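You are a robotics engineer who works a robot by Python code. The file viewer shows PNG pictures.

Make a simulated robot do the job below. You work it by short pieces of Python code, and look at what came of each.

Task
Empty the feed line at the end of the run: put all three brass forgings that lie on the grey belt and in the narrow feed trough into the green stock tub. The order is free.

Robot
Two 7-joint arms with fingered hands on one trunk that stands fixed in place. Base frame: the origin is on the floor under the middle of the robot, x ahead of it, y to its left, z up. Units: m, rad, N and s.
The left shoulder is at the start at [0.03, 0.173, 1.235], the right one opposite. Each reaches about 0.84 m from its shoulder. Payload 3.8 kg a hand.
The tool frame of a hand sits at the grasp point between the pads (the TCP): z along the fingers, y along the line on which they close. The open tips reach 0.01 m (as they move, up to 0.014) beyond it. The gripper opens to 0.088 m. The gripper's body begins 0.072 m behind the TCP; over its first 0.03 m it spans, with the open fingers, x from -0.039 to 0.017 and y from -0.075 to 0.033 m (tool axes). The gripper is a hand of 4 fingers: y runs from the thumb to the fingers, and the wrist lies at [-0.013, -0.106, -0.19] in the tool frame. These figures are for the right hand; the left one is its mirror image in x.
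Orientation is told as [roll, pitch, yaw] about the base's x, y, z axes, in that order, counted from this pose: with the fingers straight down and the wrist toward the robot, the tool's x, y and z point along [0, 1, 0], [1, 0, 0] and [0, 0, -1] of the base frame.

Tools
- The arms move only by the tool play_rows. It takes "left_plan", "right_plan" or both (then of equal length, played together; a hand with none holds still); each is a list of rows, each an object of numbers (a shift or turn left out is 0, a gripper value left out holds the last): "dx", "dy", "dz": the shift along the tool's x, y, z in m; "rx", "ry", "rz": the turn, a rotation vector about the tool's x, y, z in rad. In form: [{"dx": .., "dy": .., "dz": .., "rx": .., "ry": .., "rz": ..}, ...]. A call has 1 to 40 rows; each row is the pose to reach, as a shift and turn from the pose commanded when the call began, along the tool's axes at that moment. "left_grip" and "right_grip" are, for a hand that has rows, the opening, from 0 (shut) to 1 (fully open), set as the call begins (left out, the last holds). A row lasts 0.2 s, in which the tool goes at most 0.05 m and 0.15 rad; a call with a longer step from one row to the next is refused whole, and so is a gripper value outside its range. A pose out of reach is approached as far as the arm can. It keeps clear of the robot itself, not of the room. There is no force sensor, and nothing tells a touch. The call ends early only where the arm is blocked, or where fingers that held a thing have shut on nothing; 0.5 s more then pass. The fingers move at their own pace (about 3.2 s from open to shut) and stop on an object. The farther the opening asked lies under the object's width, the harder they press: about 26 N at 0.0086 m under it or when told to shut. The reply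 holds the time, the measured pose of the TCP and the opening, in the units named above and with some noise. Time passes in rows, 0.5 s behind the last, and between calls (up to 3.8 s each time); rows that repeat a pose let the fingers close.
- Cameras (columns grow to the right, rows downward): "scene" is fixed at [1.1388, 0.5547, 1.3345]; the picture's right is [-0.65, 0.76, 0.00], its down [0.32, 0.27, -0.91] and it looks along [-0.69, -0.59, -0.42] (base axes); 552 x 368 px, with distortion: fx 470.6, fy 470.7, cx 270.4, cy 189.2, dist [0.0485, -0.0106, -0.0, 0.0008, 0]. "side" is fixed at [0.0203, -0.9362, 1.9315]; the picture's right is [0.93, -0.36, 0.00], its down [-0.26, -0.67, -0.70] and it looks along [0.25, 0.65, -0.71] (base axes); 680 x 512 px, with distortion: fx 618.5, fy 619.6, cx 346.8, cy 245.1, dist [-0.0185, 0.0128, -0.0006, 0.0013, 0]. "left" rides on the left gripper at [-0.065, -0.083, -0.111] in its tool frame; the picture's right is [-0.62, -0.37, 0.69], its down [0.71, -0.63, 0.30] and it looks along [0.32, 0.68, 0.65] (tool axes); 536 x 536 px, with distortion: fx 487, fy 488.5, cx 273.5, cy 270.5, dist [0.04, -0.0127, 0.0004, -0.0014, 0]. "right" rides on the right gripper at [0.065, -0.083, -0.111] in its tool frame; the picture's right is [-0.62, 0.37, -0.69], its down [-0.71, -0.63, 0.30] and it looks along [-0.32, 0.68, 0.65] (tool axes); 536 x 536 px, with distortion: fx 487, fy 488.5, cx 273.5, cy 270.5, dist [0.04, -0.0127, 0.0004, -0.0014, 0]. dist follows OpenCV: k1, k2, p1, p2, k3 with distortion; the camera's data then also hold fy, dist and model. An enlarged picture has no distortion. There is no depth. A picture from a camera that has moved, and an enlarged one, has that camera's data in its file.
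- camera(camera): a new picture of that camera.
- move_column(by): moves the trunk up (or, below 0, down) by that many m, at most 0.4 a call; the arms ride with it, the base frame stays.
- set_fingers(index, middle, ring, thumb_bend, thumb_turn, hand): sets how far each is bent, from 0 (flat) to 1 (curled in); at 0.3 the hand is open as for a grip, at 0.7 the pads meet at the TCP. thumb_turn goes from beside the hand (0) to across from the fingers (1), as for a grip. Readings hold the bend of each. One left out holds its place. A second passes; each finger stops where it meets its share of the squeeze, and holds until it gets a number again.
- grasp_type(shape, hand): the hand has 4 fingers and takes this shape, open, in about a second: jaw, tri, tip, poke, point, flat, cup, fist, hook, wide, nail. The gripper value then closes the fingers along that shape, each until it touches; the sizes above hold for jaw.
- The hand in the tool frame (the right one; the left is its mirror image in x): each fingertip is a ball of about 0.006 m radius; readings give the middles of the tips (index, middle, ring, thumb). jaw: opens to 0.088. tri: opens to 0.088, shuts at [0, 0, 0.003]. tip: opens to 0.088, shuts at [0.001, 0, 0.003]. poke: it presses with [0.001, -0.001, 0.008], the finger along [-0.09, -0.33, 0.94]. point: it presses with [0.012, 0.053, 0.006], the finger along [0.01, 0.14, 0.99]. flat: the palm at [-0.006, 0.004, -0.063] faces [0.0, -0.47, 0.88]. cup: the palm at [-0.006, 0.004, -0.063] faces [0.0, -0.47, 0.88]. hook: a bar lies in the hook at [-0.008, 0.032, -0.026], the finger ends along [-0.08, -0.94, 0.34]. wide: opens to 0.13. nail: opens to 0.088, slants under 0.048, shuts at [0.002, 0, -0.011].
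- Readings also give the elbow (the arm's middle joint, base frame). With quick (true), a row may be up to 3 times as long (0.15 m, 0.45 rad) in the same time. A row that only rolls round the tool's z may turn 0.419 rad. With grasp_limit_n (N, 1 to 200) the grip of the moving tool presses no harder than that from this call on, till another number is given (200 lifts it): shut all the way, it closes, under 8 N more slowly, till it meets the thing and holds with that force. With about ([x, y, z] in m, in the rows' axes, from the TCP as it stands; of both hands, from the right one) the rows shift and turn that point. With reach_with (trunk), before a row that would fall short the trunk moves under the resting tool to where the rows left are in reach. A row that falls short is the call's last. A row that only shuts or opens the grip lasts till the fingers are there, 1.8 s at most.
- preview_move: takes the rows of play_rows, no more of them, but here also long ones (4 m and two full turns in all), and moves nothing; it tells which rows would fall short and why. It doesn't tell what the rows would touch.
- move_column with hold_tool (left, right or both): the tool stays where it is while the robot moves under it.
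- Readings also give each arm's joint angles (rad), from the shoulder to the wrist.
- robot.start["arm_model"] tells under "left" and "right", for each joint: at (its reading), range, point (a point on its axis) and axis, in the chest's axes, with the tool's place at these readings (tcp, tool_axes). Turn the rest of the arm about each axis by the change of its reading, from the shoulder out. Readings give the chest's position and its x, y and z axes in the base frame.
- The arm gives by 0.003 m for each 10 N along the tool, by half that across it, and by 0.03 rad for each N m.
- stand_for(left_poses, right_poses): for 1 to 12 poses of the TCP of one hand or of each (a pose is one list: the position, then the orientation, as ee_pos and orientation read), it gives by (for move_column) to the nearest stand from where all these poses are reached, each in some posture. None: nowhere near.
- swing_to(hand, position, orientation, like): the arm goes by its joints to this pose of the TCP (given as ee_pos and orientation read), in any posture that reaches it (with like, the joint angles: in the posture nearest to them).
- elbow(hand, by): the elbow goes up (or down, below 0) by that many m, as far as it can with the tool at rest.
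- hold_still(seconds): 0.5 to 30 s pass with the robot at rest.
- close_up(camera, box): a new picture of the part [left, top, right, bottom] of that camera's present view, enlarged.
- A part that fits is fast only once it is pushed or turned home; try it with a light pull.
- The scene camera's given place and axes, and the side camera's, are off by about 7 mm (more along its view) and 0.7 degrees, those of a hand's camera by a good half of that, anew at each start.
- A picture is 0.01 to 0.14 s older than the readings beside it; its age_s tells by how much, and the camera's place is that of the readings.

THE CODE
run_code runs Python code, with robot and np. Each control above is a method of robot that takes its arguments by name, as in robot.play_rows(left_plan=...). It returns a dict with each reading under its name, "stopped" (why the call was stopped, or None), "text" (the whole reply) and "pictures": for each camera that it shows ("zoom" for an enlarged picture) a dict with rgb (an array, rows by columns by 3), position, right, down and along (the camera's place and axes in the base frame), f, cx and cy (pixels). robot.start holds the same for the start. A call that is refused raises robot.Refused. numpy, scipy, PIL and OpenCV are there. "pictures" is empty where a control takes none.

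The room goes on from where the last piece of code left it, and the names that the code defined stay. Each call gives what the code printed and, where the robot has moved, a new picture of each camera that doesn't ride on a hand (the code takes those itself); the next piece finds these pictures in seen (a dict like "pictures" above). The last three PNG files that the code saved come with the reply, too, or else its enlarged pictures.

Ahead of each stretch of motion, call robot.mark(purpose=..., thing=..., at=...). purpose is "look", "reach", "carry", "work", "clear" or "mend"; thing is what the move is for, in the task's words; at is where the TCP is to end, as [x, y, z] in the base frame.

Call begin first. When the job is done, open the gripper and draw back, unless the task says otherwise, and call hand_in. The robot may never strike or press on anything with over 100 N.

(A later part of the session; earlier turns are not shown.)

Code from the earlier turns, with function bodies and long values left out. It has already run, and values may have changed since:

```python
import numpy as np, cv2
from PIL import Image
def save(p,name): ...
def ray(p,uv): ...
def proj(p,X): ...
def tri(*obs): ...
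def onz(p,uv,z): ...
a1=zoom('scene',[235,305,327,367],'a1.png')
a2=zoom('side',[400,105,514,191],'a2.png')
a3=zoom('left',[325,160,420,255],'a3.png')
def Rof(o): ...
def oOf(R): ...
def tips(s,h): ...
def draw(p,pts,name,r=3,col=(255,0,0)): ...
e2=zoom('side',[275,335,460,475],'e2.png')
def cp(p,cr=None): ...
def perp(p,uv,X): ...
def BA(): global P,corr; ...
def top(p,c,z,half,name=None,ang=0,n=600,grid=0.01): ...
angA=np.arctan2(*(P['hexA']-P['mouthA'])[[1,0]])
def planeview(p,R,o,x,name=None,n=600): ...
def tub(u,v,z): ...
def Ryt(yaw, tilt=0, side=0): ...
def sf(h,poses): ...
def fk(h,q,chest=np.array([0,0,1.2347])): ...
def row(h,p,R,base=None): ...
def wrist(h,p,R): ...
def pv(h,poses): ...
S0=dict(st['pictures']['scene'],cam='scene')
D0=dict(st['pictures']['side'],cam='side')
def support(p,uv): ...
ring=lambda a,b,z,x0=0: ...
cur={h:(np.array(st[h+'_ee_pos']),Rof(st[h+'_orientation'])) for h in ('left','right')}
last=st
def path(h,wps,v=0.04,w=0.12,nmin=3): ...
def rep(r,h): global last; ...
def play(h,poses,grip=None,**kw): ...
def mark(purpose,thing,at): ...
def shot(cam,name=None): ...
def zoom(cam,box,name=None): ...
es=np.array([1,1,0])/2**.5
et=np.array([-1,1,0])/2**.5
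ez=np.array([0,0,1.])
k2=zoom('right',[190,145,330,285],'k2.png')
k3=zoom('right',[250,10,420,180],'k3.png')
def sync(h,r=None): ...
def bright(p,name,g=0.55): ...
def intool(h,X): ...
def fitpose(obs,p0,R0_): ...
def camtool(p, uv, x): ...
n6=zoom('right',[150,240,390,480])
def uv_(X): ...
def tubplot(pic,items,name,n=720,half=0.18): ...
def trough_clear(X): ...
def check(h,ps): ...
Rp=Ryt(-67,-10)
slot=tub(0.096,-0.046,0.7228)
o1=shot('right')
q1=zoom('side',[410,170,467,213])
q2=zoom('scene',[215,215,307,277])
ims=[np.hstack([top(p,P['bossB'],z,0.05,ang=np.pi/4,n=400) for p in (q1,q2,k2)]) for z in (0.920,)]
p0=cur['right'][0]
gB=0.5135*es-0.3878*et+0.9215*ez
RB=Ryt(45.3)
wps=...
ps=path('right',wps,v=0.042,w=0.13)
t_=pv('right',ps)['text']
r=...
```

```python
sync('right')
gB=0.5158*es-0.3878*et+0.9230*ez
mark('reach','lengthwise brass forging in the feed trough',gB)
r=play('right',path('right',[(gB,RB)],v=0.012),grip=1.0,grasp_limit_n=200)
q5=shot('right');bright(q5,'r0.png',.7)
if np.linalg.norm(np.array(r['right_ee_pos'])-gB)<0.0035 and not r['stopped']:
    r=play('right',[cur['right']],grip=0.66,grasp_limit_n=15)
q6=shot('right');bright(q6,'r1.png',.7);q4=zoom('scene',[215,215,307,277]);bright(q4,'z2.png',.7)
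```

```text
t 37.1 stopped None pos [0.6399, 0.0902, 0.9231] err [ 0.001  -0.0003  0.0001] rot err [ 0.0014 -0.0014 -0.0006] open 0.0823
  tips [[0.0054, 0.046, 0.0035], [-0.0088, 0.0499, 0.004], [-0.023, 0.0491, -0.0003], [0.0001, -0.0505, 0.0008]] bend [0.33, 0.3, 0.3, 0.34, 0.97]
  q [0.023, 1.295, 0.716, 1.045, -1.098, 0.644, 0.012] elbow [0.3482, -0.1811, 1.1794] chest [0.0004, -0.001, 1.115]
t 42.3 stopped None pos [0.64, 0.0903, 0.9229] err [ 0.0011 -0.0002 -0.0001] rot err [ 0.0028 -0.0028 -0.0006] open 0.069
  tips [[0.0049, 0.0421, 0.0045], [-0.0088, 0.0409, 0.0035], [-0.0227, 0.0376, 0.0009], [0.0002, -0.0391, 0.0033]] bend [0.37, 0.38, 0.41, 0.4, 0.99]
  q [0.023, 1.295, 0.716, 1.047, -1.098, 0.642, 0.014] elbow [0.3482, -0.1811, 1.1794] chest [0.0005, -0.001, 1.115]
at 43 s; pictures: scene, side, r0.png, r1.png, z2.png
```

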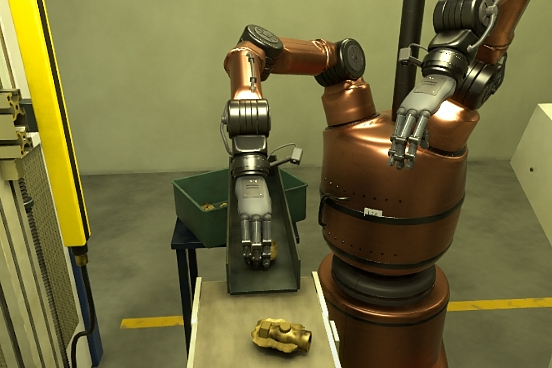

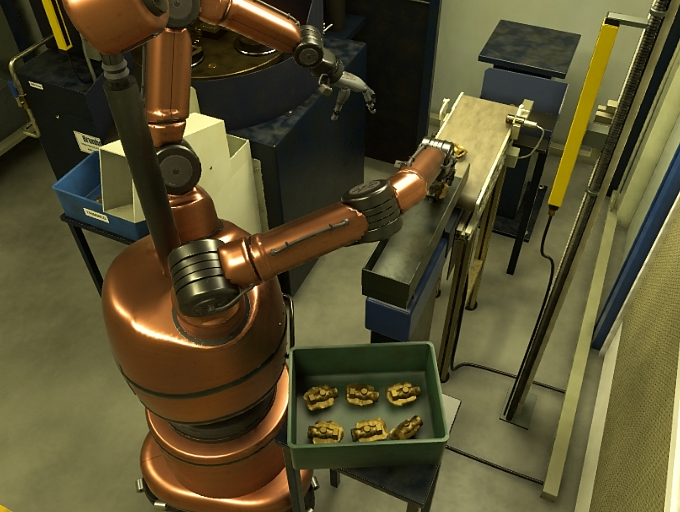

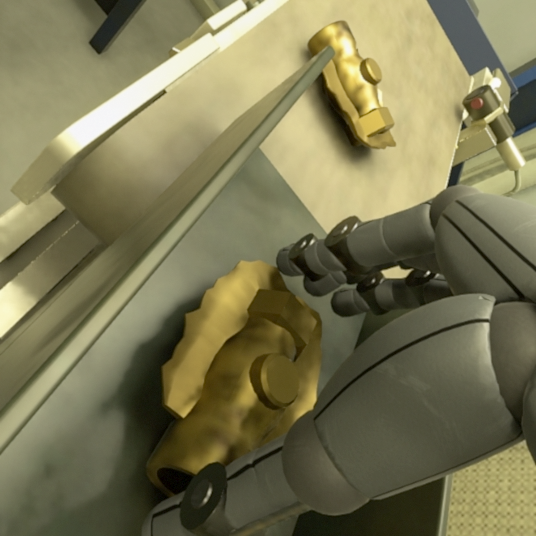

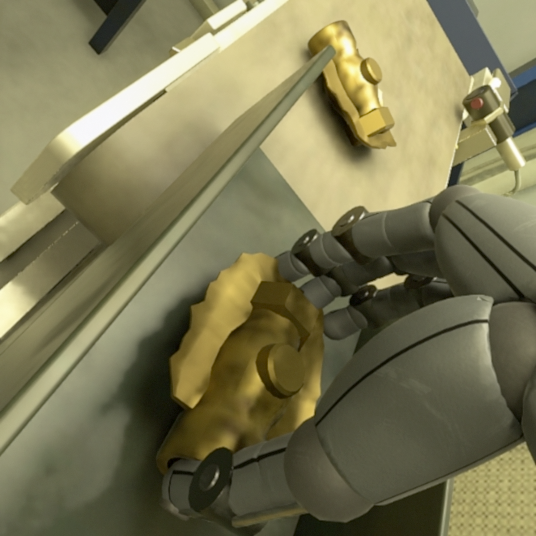

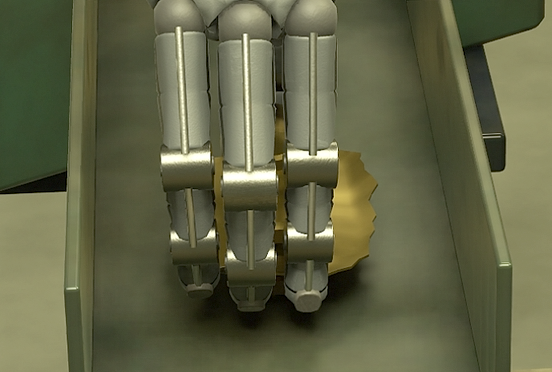

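```python
placeB=tub(0.035,0.0,0.732)
mark('carry','brass forging from the feed trough to the green stock tub',placeB)
r=play('right',path('right',[(gB+0.03*ez,RB)],v=0.011))
q7=shot('right');bright(q7,'r1.png',.7);q4=zoom('scene',[215,205,307,267]);bright(q4,'z2.png',.7)
o2=zoom('side',[275,335,460,475])
inB=(np.array([-0.001,-0.004,0.003]),np.array([[0,1,0],[1,0,0],[0,0,-1.]]))
tubplot(o2,[('right',placeB,Ryt(-18),inB,0.080)],'t1.png');
```

```text
t 44.3 stopped None pos [0.6396, 0.0904, 0.9515] err [ 0.0007 -0.0001 -0.0015] rot err [ 0.0014 -0.0014 -0.0006] open 0.0691
  tips [[0.0049, 0.0421, 0.0045], [-0.0088, 0.0409, 0.0035], [-0.0227, 0.0376, 0.0009], [0.0002, -0.0391, 0.0033]] bend [0.37, 0.38, 0.41, 0.4, 0.99]
  q [0.012, 1.251, 0.733, 1.045, -1.066, 0.688, 0.002] elbow [0.3432, -0.1805, 1.1952] chest [0.0005, -0.001, 1.115]
at 45 s; pictures: scene, side, r1.png, z2.png, t1.png
```

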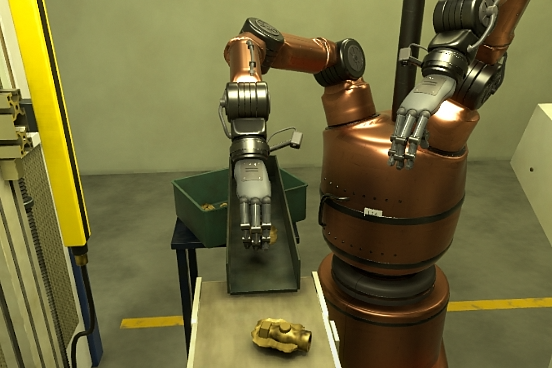

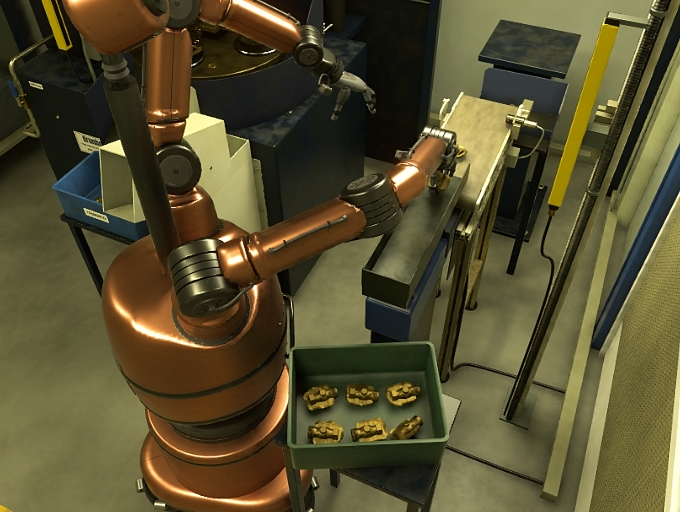

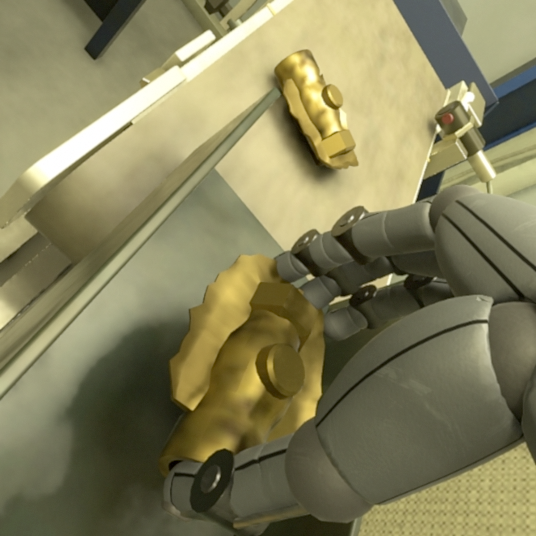

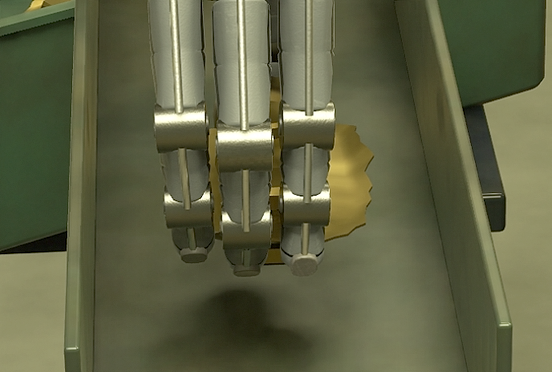

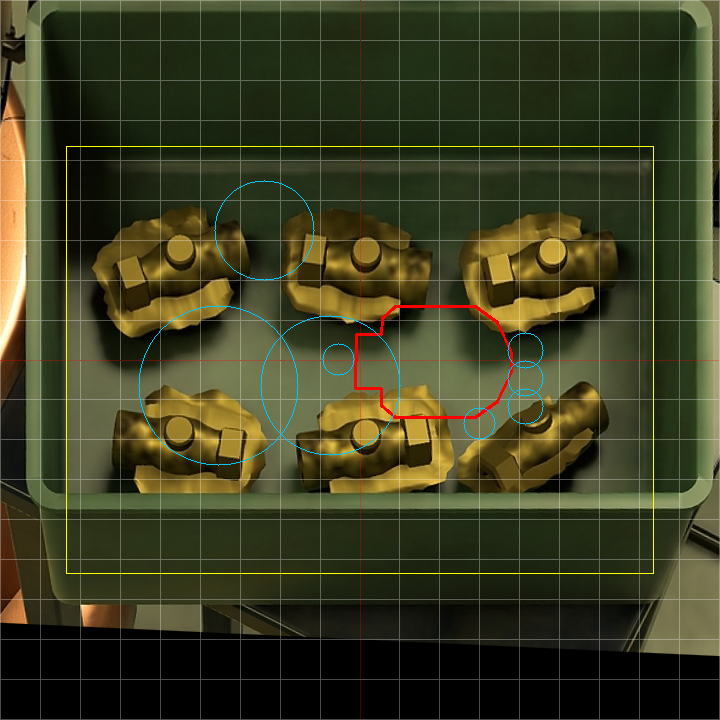

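```python
placeB=tub(0.033,0.001,0.7285);RpB=Ryt(-18)
wps=[(np.r_[gB[:2]-0.004,0.985],Ryt(44)),(np.array([0.55,-0.04,1.02]),Ryt(30,0)),(np.array([0.39,-0.25,1.005]),Ryt(0)),(np.r_[placeB[:2]+0.004,0.89],Ryt(-16)),(np.r_[placeB[:2],0.77],RpB)]
ps=path('right',wps,v=0.035,w=0.11);t_=pv('right',ps)['text'];print(len(ps),t_);check('right',ps)
if t_.startswith('every'):
    mark('carry','brass forging from the feed trough to the green stock tub',placeB)
    r=play('right',ps)
    q8=shot('right');bright(q8,'r1.png',.7);o3=zoom('side',[275,335,460,475],'z2.png')
```

```text
24 right hand would fall short: row 18, 19, 20, 21, 22 (row 18: joint 4 at its end (1 is at the shoulder); short by 0.031 m and 0.052 rad; another posture of the arm reaches the last pose; with reach_with the robot looks for a place from which the rows are in reach)
right fingertips at the last pose, as now bent (base frame): [[0.36, -0.332, 0.764], [0.355, -0.345, 0.764], [0.347, -0.358, 0.768], [0.281, -0.312, 0.765]]
tcp 0.036; cam 0.148; wrist 0.23; flange 0.174;
at 47 s; pictures: scene, side
```

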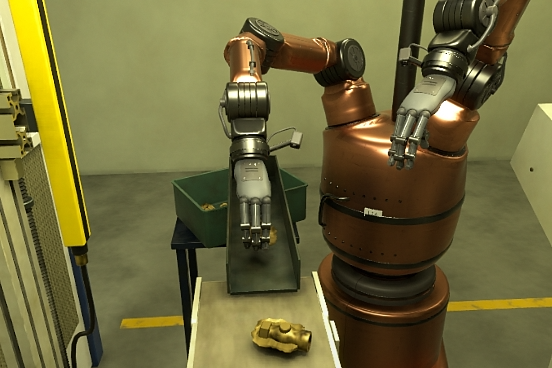

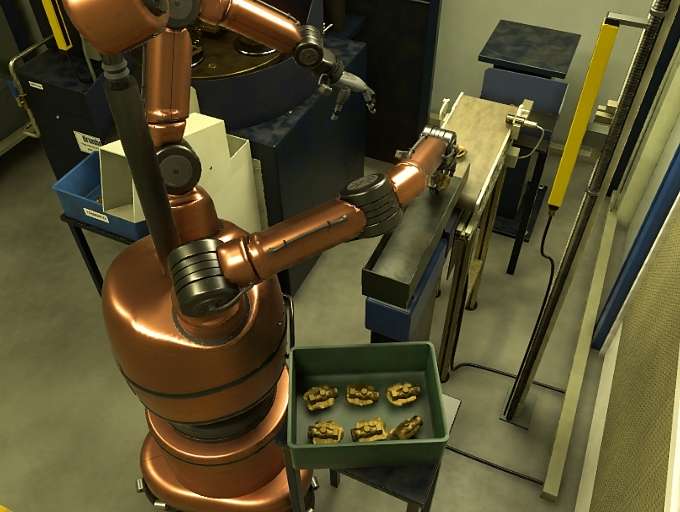

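```python
wps=[(np.r_[gB[:2]-0.004,0.985],Ryt(44)),(np.array([0.55,-0.04,1.02]),Ryt(30,-2)),(np.array([0.41,-0.25,1.005]),Ryt(0,-8)),(tub(0.06,0.003,0.89),Ryt(-15,-9)),(tub(0.04,0.001,0.80),Ryt(-18,-4)),(np.r_[placeB[:2],0.76],RpB)]
ps=path('right',wps,v=0.035,w=0.11);t_=pv('right',ps+[(placeB,RpB)])['text'];print(len(ps),t_);check('right',ps)
if t_.startswith('every'):
    mark('carry','brass forging from the feed trough to the green stock tub',placeB)
    r=play('right',ps)
    q8=shot('right');bright(q8,'r1.png',.7);o3=zoom('side',[275,335,460,475],'z2.png')
```

```text
24 every row is in reach
right fingertips at the last pose, as now bent (base frame): [[0.359, -0.332, 0.722], [0.354, -0.345, 0.722], [0.347, -0.358, 0.726], [0.281, -0.312, 0.723]]
tcp 0.037; cam 0.138; wrist 0.225; flange 0.175; 
t 54.5 stopped None pos [0.3192, -0.3229, 0.7579] err [ 0.0017  0.0022 -0.0021] rot err [ 0.0022  0.0035 -0.0008] open 0.0688
  tips [[0.0053, 0.041, 0.0041], [-0.0088, 0.0395, 0.0041], [-0.0227, 0.0376, 0.0009], [0.0002, -0.0391, 0.0033]] bend [0.37, 0.39, 0.41, 0.4, 0.98]
  q [1.695, 1.29, 0.932, 2.438, -2.857, 1.059, 1.504] elbow [0.0178, -0.4966, 1.0719] chest [0.0001, 0.0002, 1.1161]
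at 55 s; pictures: scene, side, r1.png, z2.png
```

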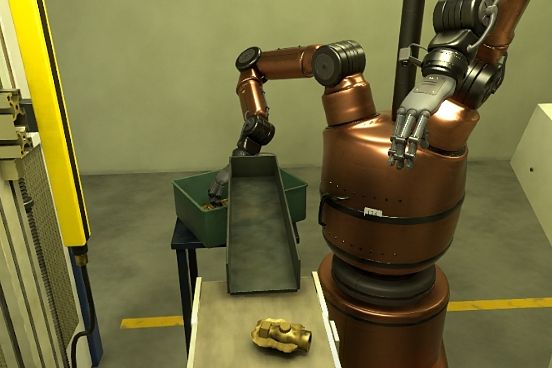

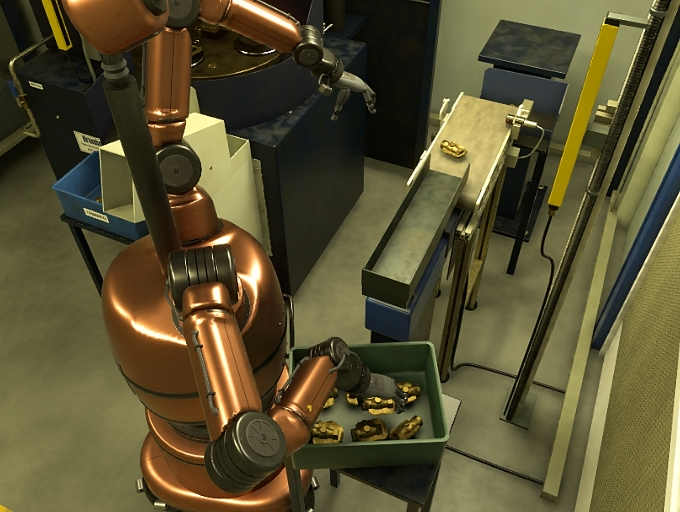

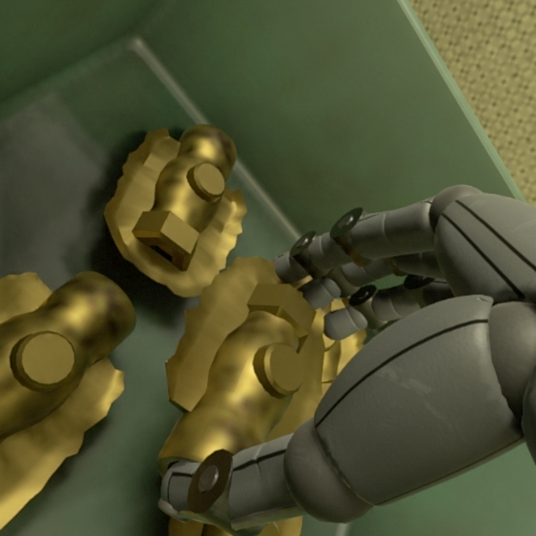

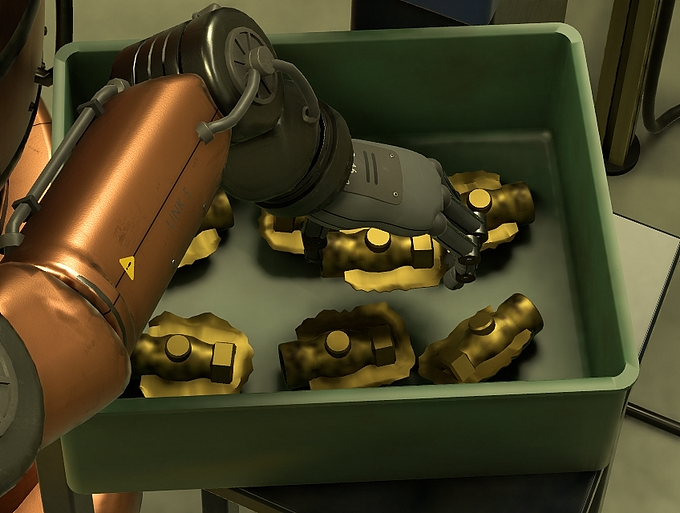

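```python
print(uv_([tri((cp(q8),(208,180)),(cp(e2),(479,198)))[0],tri((cp(q8),(46,357)),(cp(e2),(328,204)))[0]]),tri((cp(q8),(46,357)),(cp(e2),(328,204))))
sync('right')
r=play('right',path('right',[(placeB,RpB)],v=0.009))
q9=shot('right');bright(q9,'r0.png',.7)
if not r['stopped'] and np.linalg.norm(np.array(r['right_ee_pos'])-placeB)<0.005:
    mark('clear','brass forging in the green stock tub',np.r_[placeB[:2],0.80])
    r=play('right',[cur['right']],grip=0.97)
q9=shot('right');bright(q9,'r1.png',.7);o3=zoom('side',[275,335,460,475],'z2.png')
```

```text
[[0.095  0.0467]
 [0.003  0.0469]] (array([ 0.3031, -0.2721,  0.7329]), [0.0004, 0.0004])
t 58.6 stopped None pos [0.316, -0.3257, 0.7281] err [-0.0015 -0.0006 -0.0004] rot err [-0.0006 -0.0019  0.0032] open 0.0687
  tips [[0.0058, 0.0412, 0.0037], [-0.0088, 0.0395, 0.0041], [-0.0227, 0.0376, 0.0009], [0.0012, -0.0396, 0.0031]] bend [0.37, 0.39, 0.41, 0.4, 0.98]
  q [1.915, 1.669, 1.075, 2.375, -2.861, 1.131, 1.052] elbow [-0.0484, -0.447, 0.9637] chest [0.0001, 0.0002, 1.116]
t 59.9 stopped None pos [0.3156, -0.3272, 0.7283] err [-0.0019 -0.0021 -0.0002] rot err [-0.0038 -0.0019  0.0012] open 0.0825
  tips [[0.0063, 0.0496, 0.0034], [-0.0091, 0.0492, 0.004], [-0.0235, 0.0476, 0.0], [0.0, -0.0495, 0.0015]] bend [0.31, 0.31, 0.32, 0.34, 0.98]
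  q [1.913, 1.67, 1.073, 2.377, -2.862, 1.133, 1.054] elbow [-0.0467, -0.4497, 0.9631] chest [0.0, 0.0003, 1.116]
at 60 s; pictures: scene, side, r0.png, r1.png, z2.png
```

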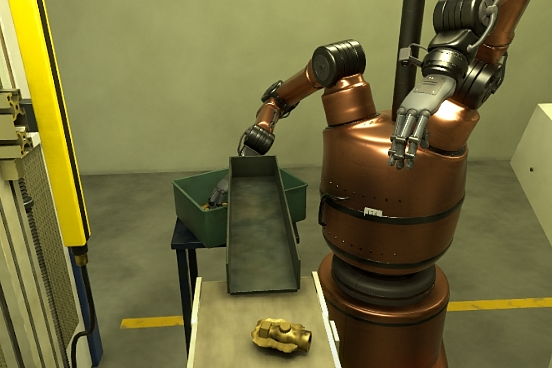

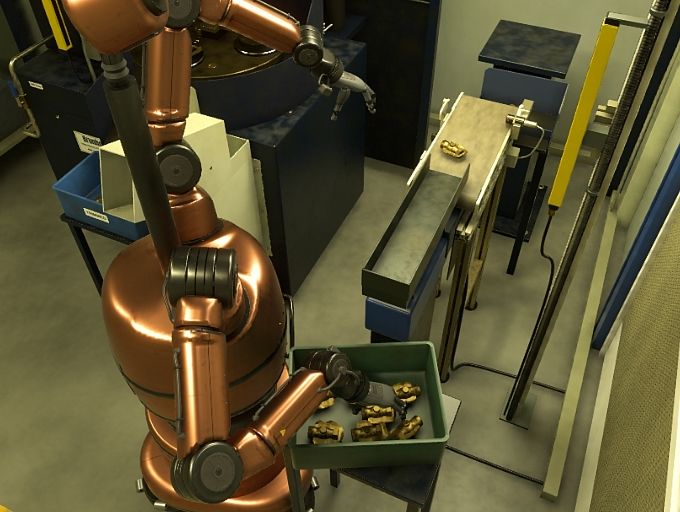

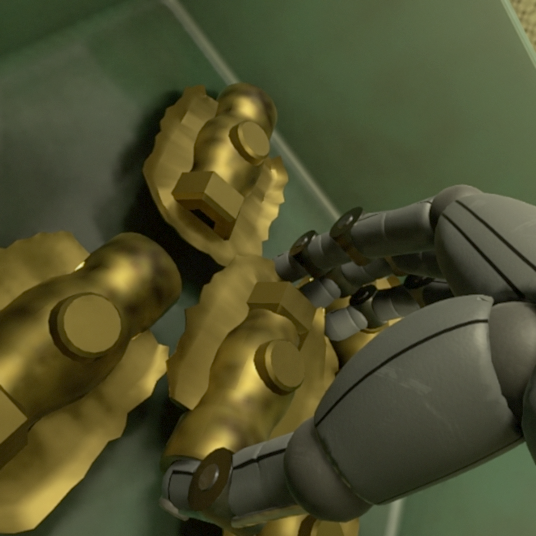

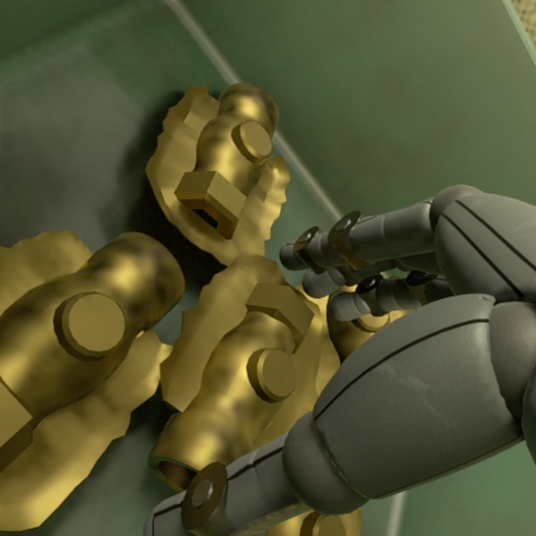

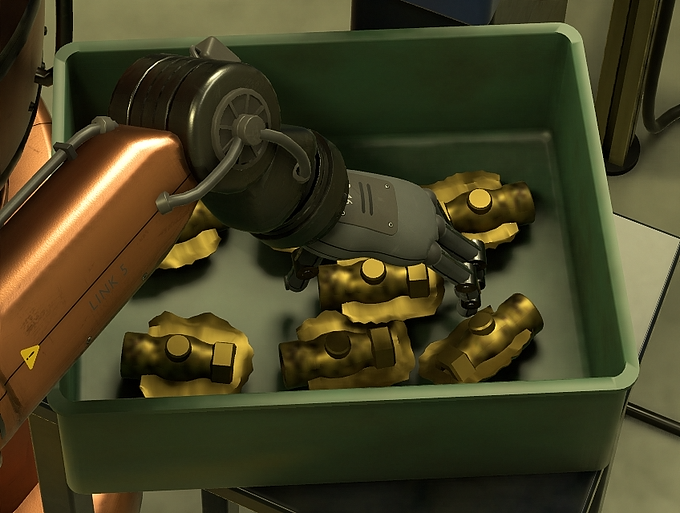

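```python
for uv in [(548,495),(575,420),(517,407),(600,340)]:
    X=onz(cp(D0),uv,0.0);print(uv,X,round(X@es,3),round(X@et,3))
X,e=tri((cp(D0),(552,208)),(cp(S0),(80,250)));print('light bar foot',X,e,X@es,X@et)
sync('right');sync('left')
p0=cur['right'][0]; park=np.array([0.25,-0.57,0.95])
wps=[(np.r_[p0[:2],0.765],RpB),(tub(0.05,-0.005,0.85),Ryt(-20,-6)),(np.array([0.32,-0.43,0.92]),Ryt(-35,-3)),(park,Ryt(-55))]
psR=path('right',wps,v=0.04);print(pv('right',psR)['text'], park@et)
# belt forging: flash edge heights from several views
Image.fromarray(np.vstack([np.hstack([top(p,P['bossA'],z,0.05,ang=angA,n=380) for p in (a1,a2,a3,k3)]) for z in (0.910,)])).save('t1.png')
```

```text
(548, 495) [ 0.8805 -0.4156 -0.    ] 0.329 -0.916
(575, 420) [ 1.1129 -0.2261  0.    ] 0.627 -0.947
(517, 407) [ 0.9529 -0.1121  0.    ] 0.595 -0.753
(600, 340) [1.3998 0.0234 0.    ] 1.006 -0.973
light bar foot [ 0.8549 -0.0904  0.9478] [0.0022, 0.0022] 0.5405826394100225 -0.6683945240560486
every row is in reach
right fingertips at the last pose, as now bent (base frame): [[0.283, -0.606, 0.946], [0.271, -0.615, 0.945], [0.259, -0.623, 0.949], [0.222, -0.529, 0.948]] -0.5798275605729689
at 60 s; pictures: scene, side, t1.png
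```

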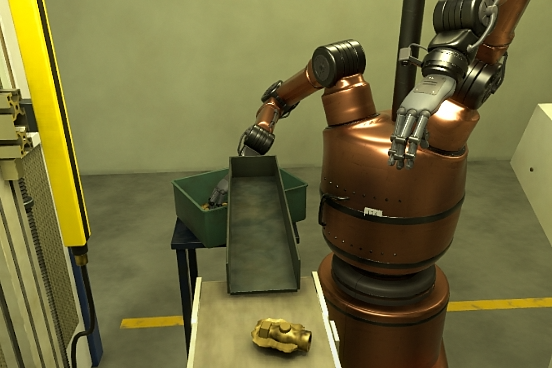

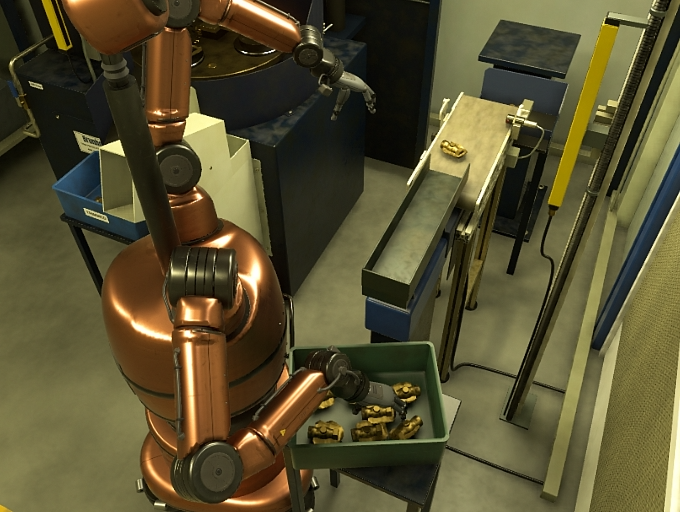

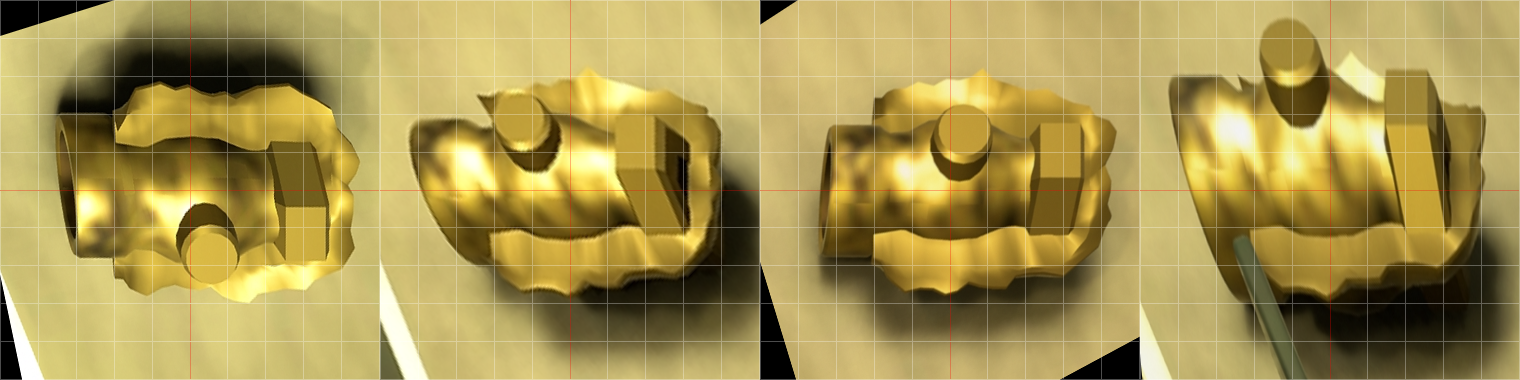

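```python
mark('clear','brass forging in the green stock tub',park)
r=play('right',psR)
sync('left')
nA=np.array([np.cos(angA+np.pi/2),np.sin(angA+np.pi/2),0]);aA=np.array([np.cos(angA),np.sin(angA),0])
RA=Ryt(23,10.5)
mid=P['bossA']+0.002*aA-0.008*nA; mid[2]=0.9135
gA=mid-RA@np.array([0,0,0.004]);print(gA,np.linalg.norm(wrist('left',gA,RA)-[0.03,0.173,1.115]))
wps=[(np.array([0.68,0.25,1.04]),Ryt(17,8)),(gA+0.045*ez,RA)]
ps=path('left',wps,v=0.038);t_=pv('left',ps+[(gA,RA)])['text'];print(len(ps),t_);check('left',ps+[(gA,RA)])
if t_.startswith('every') and not r['stopped']:
    mark('reach','brass forging on the grey belt',gA)
    r=play('left',ps,grip=0.63)
    s1=shot('left');draw(cp(s1),np.array([P[k] for k in ('bossA','hexA','mouthA','flA','flA2')]),'l1.png')
    s2=zoom('scene',[215,260,365,368],'z2.png')
o2=zoom('side',[275,335,460,475],'z3.png')
```

```text
t 63.5 stopped None pos [0.2514, -0.5686, 0.9501] err [0.0014 0.0014 0.0001] rot err [ 0.0078 -0.0007 -0.0021] open 0.0825
  tips [[0.0063, 0.0496, 0.0034], [-0.0091, 0.0492, 0.004], [-0.0229, 0.049, -0.0006], [0.0, -0.0495, 0.0015]] bend [0.31, 0.31, 0.32, 0.34, 0.98]
  q [2.169, 1.321, 1.878, 2.171, -2.075, 1.33, 1.018] elbow [-0.1147, -0.4626, 1.1066] chest [0.0001, 0.0005, 1.1134]
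[0.7579 0.2415 0.9174] 0.5963684694578621
11 every row is in reach
left fingertips at the last pose, as now bent (base frame): [[0.804, 0.255, 0.926], [0.8, 0.268, 0.925], [0.794, 0.281, 0.928], [0.712, 0.222, 0.909]]
tcp 0.08; cam 0.057; wrist 0.132; flange 0.073; 
t 66.2 stopped None pos [0.7575, 0.2402, 0.9617] err [-0.0004 -0.0013 -0.0007] rot err [-0.001  -0.0001 -0.0026] open 0.0566
  tips [[-0.0049, 0.033, 0.0038], [0.0087, 0.0338, 0.0023], [0.0225, 0.0341, 0.0], [-0.0003, -0.0339, 0.0028]] bend [0.45, 0.45, 0.45, 0.44, 0.99]
  q [-0.094, 1.147, -0.319, 0.843, -0.74, 0.459, 0.89] elbow [0.3351, 0.1933, 1.2147] chest [0.0001, 0.0004, 1.1134]
at 66 s; pictures: scene, side, l1.png, z2.png, z3.png
```

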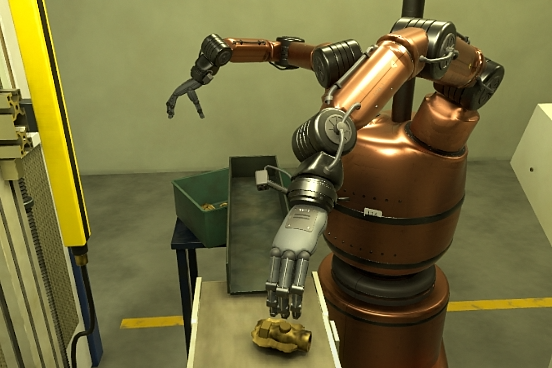

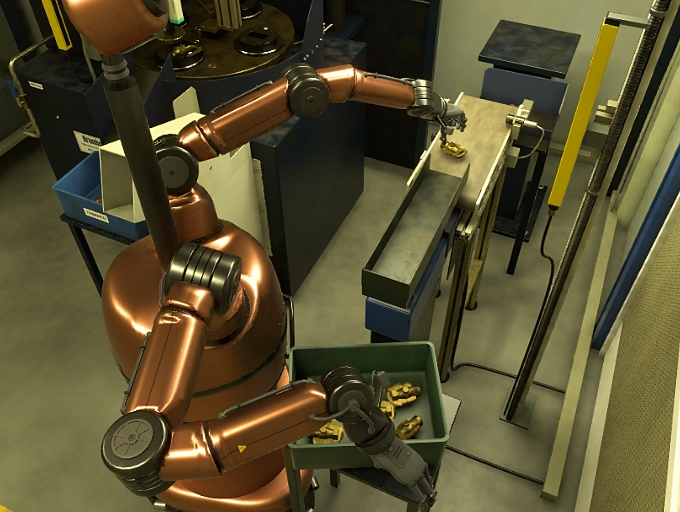

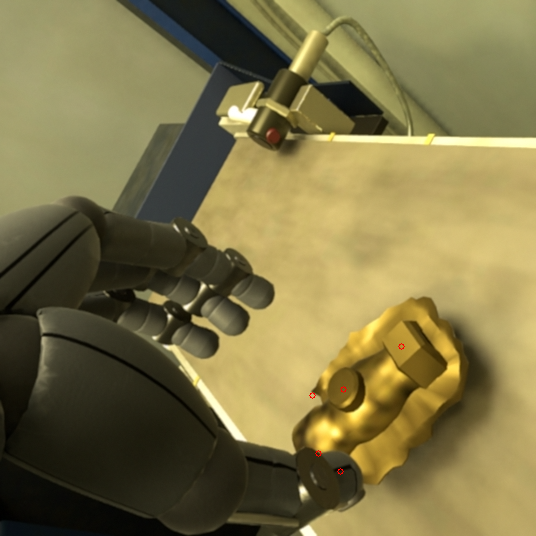

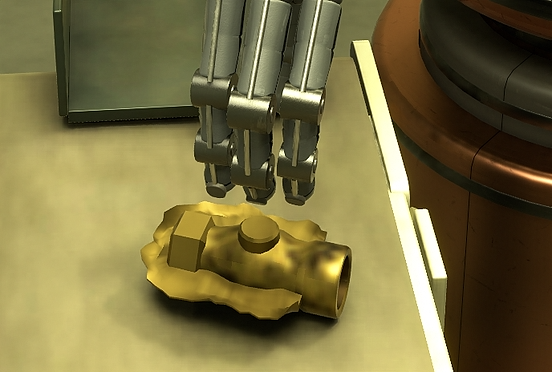

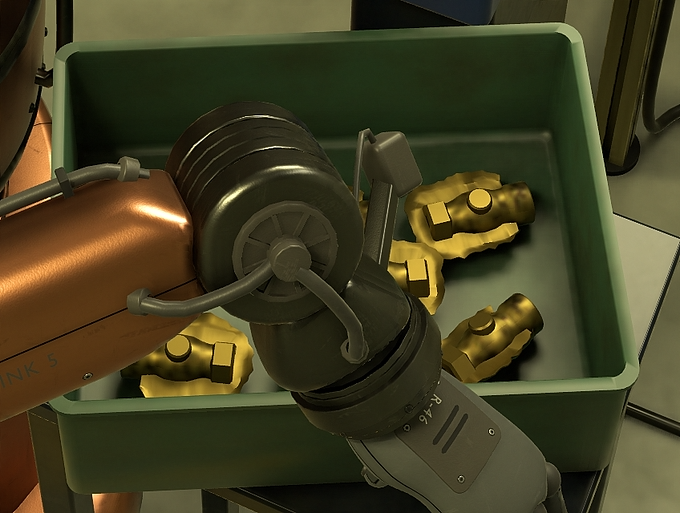

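```python
sync('left')
gA[2]=0.9165
mark('reach','brass forging on the grey belt',gA)
r=play('left',path('left',[(gA,RA)],v=0.012))
s3=shot('left');bright(s3,'l0.png',.7)
if np.linalg.norm(np.array(r['left_ee_pos'])-gA)<0.0035 and not r['stopped']:
    r=play('left',[cur['left']],grip=0.27,grasp_limit_n=15)
s4=shot('left');bright(s4,'l1.png',.7);s5=zoom('scene',[235,300,327,362]);bright(s5,'z2.png',.7)
```

```text
t 67.7 stopped None pos [0.7584, 0.2433, 0.9171] err [0.0005 0.0018 0.0006] rot err [0.003  0.0005 0.0041] open 0.0566
  tips [[-0.0049, 0.033, 0.0038], [0.0087, 0.0338, 0.0023], [0.0225, 0.0341, 0.0], [-0.0003, -0.0339, 0.0028]] bend [0.45, 0.45, 0.45, 0.44, 0.99]
  q [-0.084, 1.23, -0.372, 0.824, -0.747, 0.396, 0.958] elbow [0.3461, 0.1876, 1.1903] chest [0.0001, 0.0005, 1.1134]
t 69.5 stopped None pos [0.7582, 0.2418, 0.9209] err [0.0003 0.0003 0.0044] rot err [ 0.0026 -0.0062  0.0036] open 0.0277
  tips [[-0.0048, 0.0187, 0.0028], [0.0088, 0.0191, 0.0035], [0.0235, 0.0174, 0.0003], [0.0, -0.0164, 0.0009]] bend [0.59, 0.58, 0.6, 0.58, 1.0]
  q [-0.084, 1.229, -0.374, 0.824, -0.749, 0.394, 0.958] elbow [0.3449, 0.1842, 1.193] chest [0.0, 0.0005, 1.1134]
at 70 s; pictures: scene, side, l0.png, l1.png, z2.png
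```

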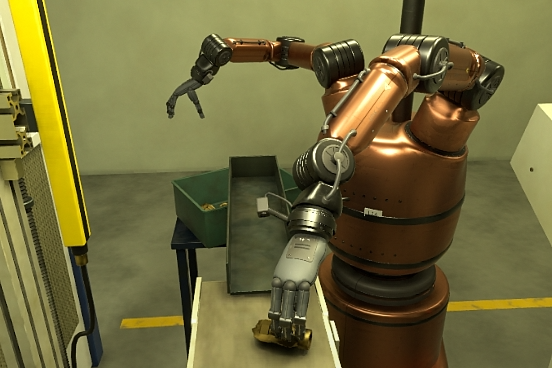

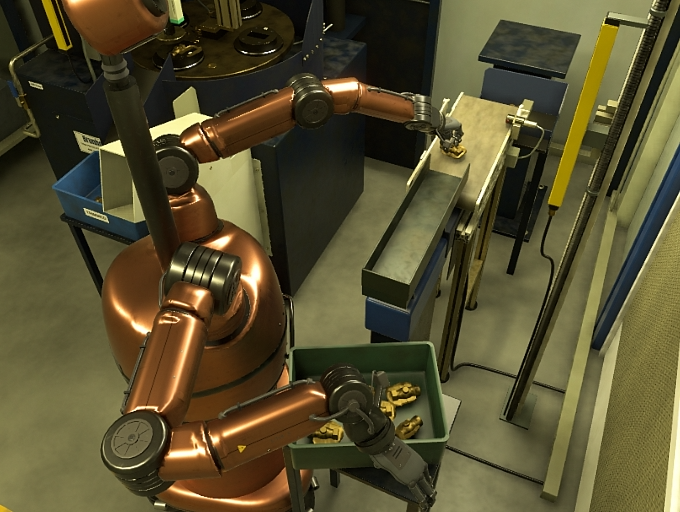

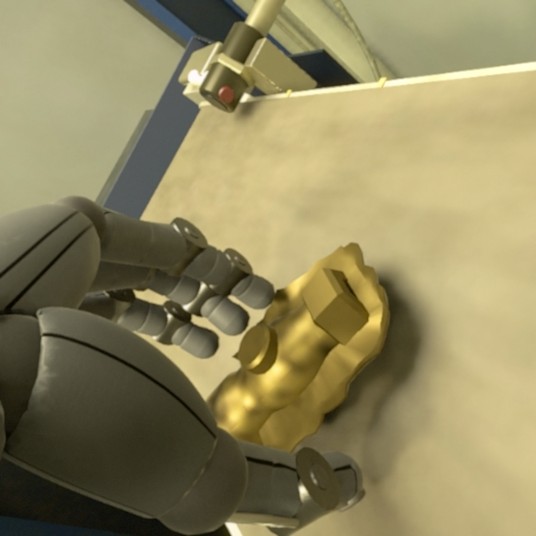

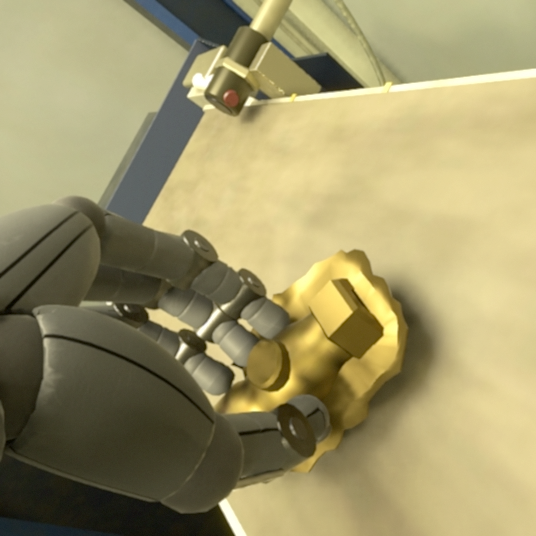

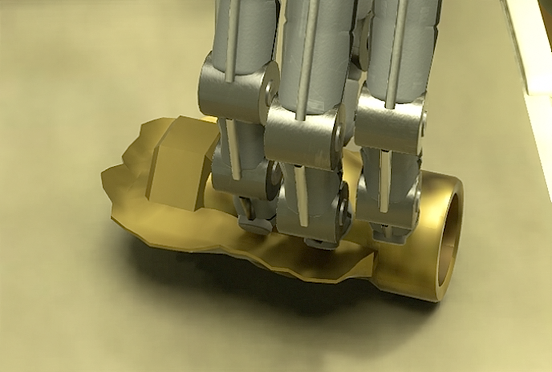

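```python
s6=zoom('left',[190,230,430,470]);bright(s6,'m1.png',.8)
s7=zoom('side',[425,122,482,165]);bright(s7,'m2.png',.8)
cmdL=cur['left'];sync('left')
Ri=np.stack([aA,nA,ez],1)
pA,RAo=fitpose([(s4,(264,364),'boss'),(s4,(330,303),'hex'),(s5,(193,132),'hex'),(s5,(176,177),'hexs'),(s4,(354,333),'hexl'),(s5,(451,240),'mouth')],P['bossA']-0.016*ez,Ri)
print(pA,pA-P['bossA'],Ri.T@RAo)
print('tips in forging frame',(tips(last,'left')-pA)@RAo)
print(tips(last,'left'))
cur['left']=cmdL
```

```text
res mm [ 0.0494 -0.1066 -0.8422  0.9401 -0.448   0.1952 -0.0157  0.0975  0.2338
 -0.0151 -0.537  -0.2326]
[0.7631 0.2449 0.9101] [-0.0021 -0.0018 -0.016 ] [[ 0.9988 -0.0285 -0.0386]
 [ 0.0211  0.9834 -0.1801]
 [ 0.0431  0.1791  0.9829]]
tips in forging frame [[ 0.0065  0.0149  0.0088]
 [-0.0071  0.0157  0.0086]
 [-0.0217  0.0143  0.0124]
 [ 0.0008 -0.0201  0.0105]]
[[0.7775 0.2448 0.9217]
 [0.7726 0.2575 0.9211]
 [0.7647 0.2702 0.9239]
 [0.7436 0.2355 0.9169]]
at 70 s; pictures: m1.png, m2.png
```

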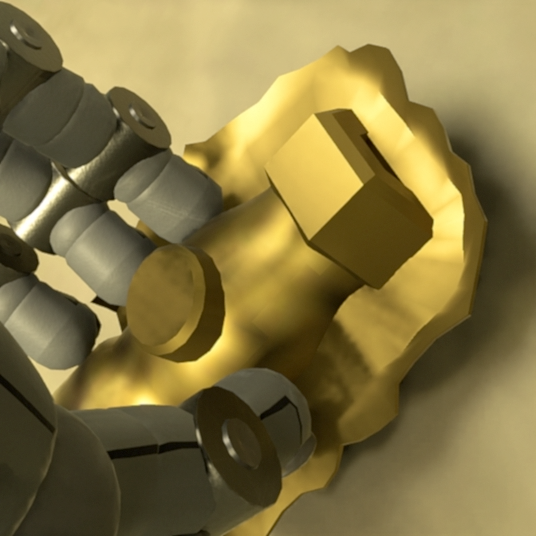

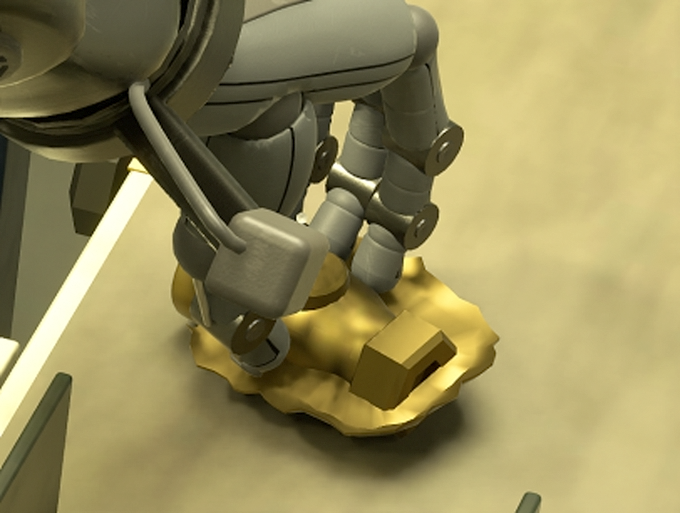

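```python
print('C hold: index DIP',camtool(n6,(303,80),.0105),'PIP',camtool(n6,(405,10),.0105),'thumb IP',camtool(n6,(190,406),.007))
for x in (-0.003,0): print('B hold boss',camtool(q7,(284,369),x),'before',camtool(q5,(279,380),x))
print('B boss before, tool',(P['bossB']-np.array([0.6399,0.0902,0.9231]))@RB)
pA0,RA0=fitpose([(s3,(254,344),'boss'),(s3,(318,290),'hex'),(s3,(343,318),'hexl')],P['bossA']-0.016*ez,Ri)
print(proj(cp(s3),np.array([P['bossA'],P['hexA']])))
bright(s3,'l0.png',.7)
im=np.asarray(o3['rgb'])
a=np.asarray(s3['rgb'])[220:520,150:450];b=np.asarray(q7['rgb'])[230:530,120:420]
Image.fromarray((255*(np.hstack([cv2.resize(x,(700,700),interpolation=cv2.INTER_CUBIC) for x in (a,b)])/255.)**.7).astype('uint8')).save('l0.png')
```

```text
C hold: index DIP [ 0.0105  0.0293 -0.0068] PIP [ 0.0105  0.0373 -0.0236] thumb IP [ 0.007  -0.0271 -0.0141]
B hold boss [-0.003  -0.0007 -0.0093] before [-0.003  -0.0049 -0.0094]
B hold boss [ 0.     -0.0042 -0.0137] before [ 0.     -0.0082 -0.0137]
B boss before, tool [-0.0007 -0.007  -0.0129]
res mm [ 0. -0.  0. -0.  0. -0.]
[[251.9746 350.122 ]
 [316.614  298.918 ]]
at 70 s; pictures: l0.png
```

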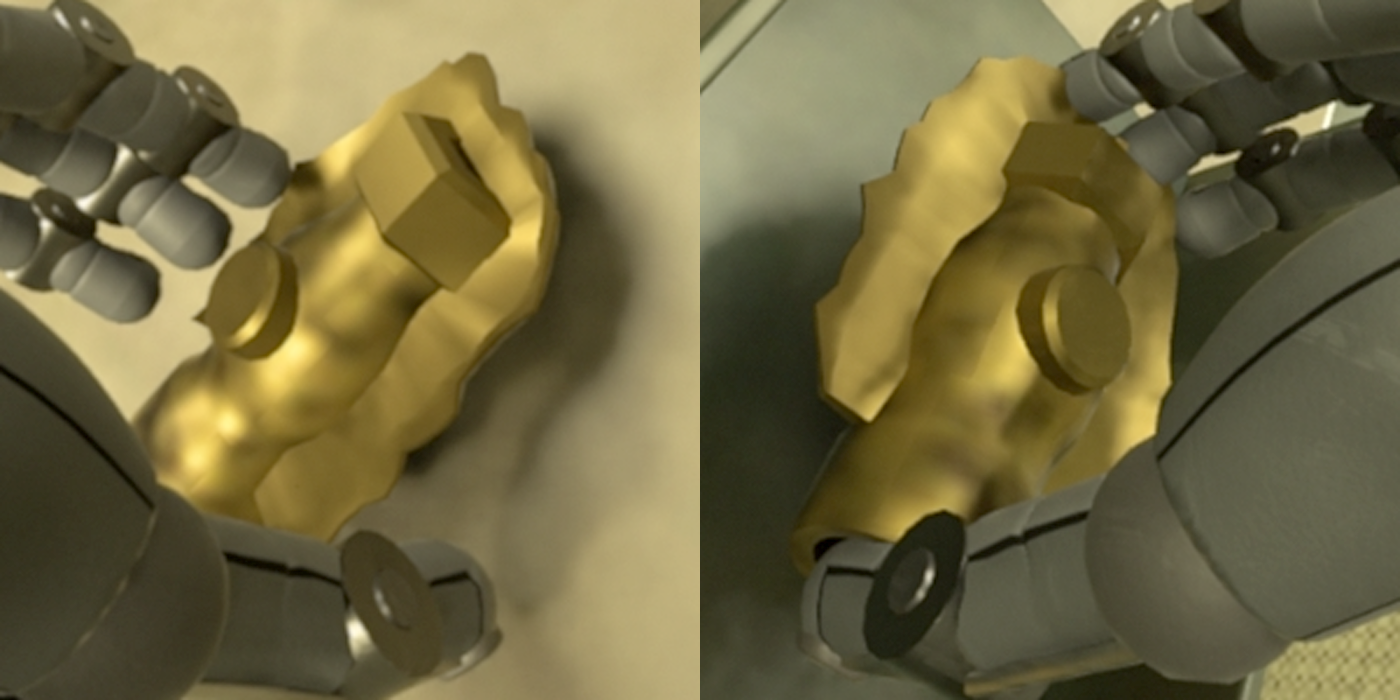

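```python
def pA_(n,z,a=0.002):
    p=P['bossA']+a*aA+n*nA;p[2]=z;return p
pP=pA_(-0.0105,0.9132)
mark('mend','brass forging on the grey belt',pP)
ps=[(pA_(n,z),Ryt(23,t)) for n,z,t in [(-0.008,0.920,10.5),(-0.0085,0.9205,10.5),(-0.009,0.9205,10.3),(-0.010,0.9205,10),(-0.0105,0.920,9.5),(-0.0105,0.9185,8.5),(-0.0105,0.9165,7.5),(-0.0105,0.9145,6.5),(-0.0105,0.9132,6)]]
r=play('left',ps,grip=0.6)
s4=shot('left');bright(s4,'l1.png',.7);s5=zoom('scene',[235,300,327,362]);bright(s5,'z2.png',.7);s7=zoom('side',[425,122,482,165]);bright(s7,'m2.png',.8)
print(tips(r,'left'))
```

```text
t 71.7 stopped None pos [0.7565, 0.2409, 0.9154] err [0.0002 0.0001 0.0022] rot err [0.0038 0.0013 0.006 ] open 0.0524
  tips [[-0.0048, 0.0326, 0.0033], [0.0085, 0.0334, 0.0031], [0.0229, 0.0315, 0.0004], [0.0003, -0.0332, 0.0036]] bend [0.46, 0.46, 0.46, 0.47, 0.99]
  q [-0.019, 1.264, -0.237, 0.691, -0.688, 0.539, 0.791] elbow [0.3488, 0.1979, 1.1743] chest [0.0001, 0.0005, 1.1134]
[[0.7885 0.2495 0.9155]
 [0.7839 0.262  0.9159]
 [0.7762 0.2743 0.9184]
 [0.7264 0.2283 0.9083]]
at 72 s; pictures: scene, side, l1.png, z2.png, m2.png
```

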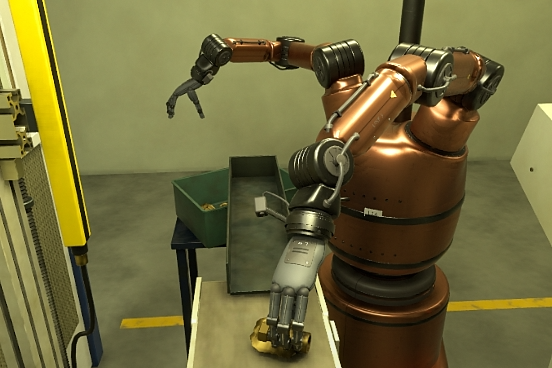

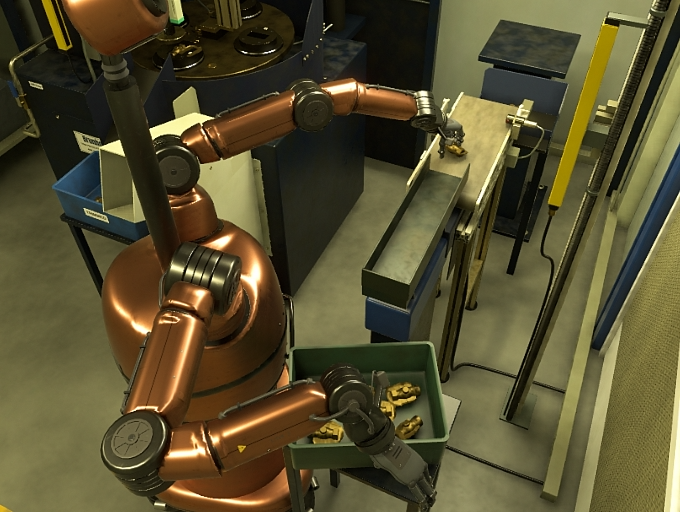

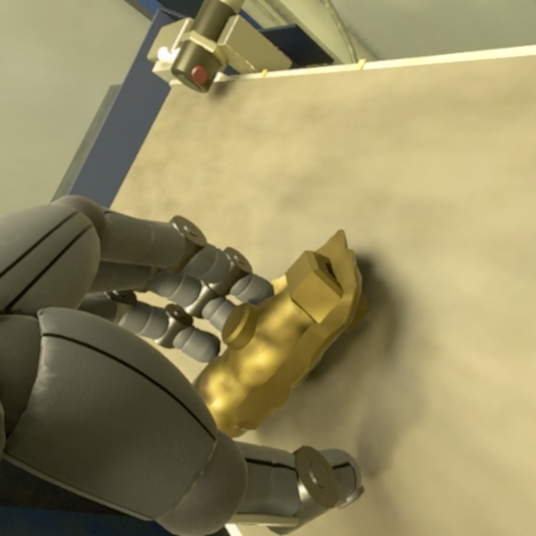

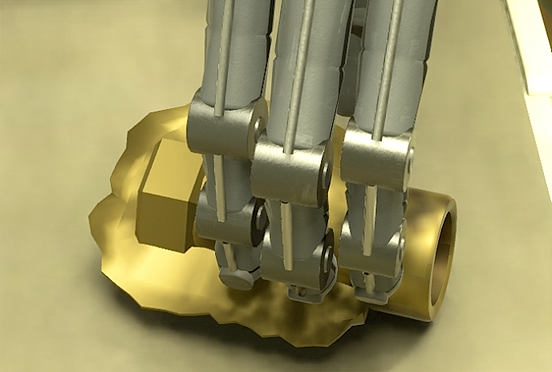

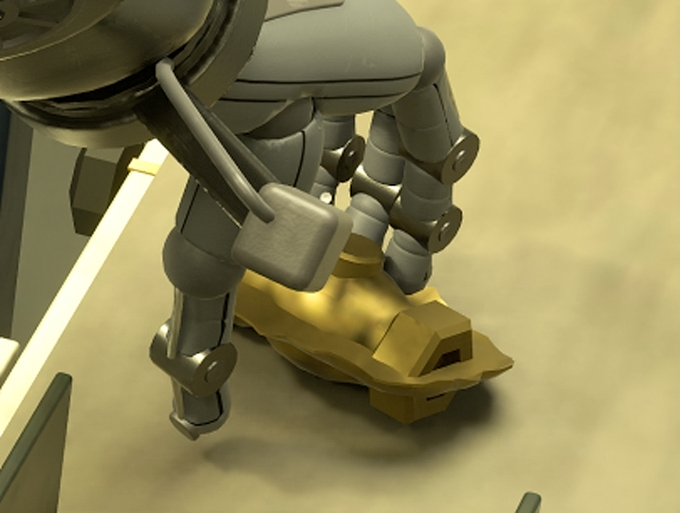

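```python
pA,RAo=fitpose([(s4,(235,324),'boss'),(s4,(302,270),'hex'),(s5,(176,155),'hex'),(s5,(164,218),'hexs'),(s4,(320,298),'hexl'),(s5,(443,262),'mouth'),(s7,(438,320),'hex'),(s7,(408,346),'hexl')],P['bossA']-0.016*ez,Ri)
print(pA,(pA-P['bossA'])@Ri,Ri.T@RAo,np.degrees(np.arcsin(RAo[2,1])))
print('tips in forging frame',(tips(last,'left')-pA)@RAo)
print((tips(last,'left')-pA)@Ri)
```

```text
res mm [ 0.51    0.092  -1.2141  1.3453 -0.6937  1.4888 -0.9434 -0.5886 -0.8447
  0.5498 -1.0969 -0.7747  0.0607 -0.4276 -0.3419  0.5965]
[0.7692 0.2469 0.9105] [ 0.0014  0.0037 -0.0156] [[ 0.9997  0.0158 -0.0211]
 [-0.0106  0.9743  0.2251]
 [ 0.0241 -0.2248  0.9741]] -12.990031683281149
tips in forging frame [[ 0.0051  0.0173  0.009 ]
 [-0.0082  0.0177  0.0097]
 [-0.0225  0.0147  0.012 ]
 [ 0.0008 -0.0449 -0.0126]]
[[ 0.0052  0.0188  0.005 ]
 [-0.0081  0.0195  0.0053]
 [-0.0225  0.0172  0.0079]
 [ 0.0004 -0.0466 -0.0022]]
at 72 s; pictures: none, as the robot has not moved
```

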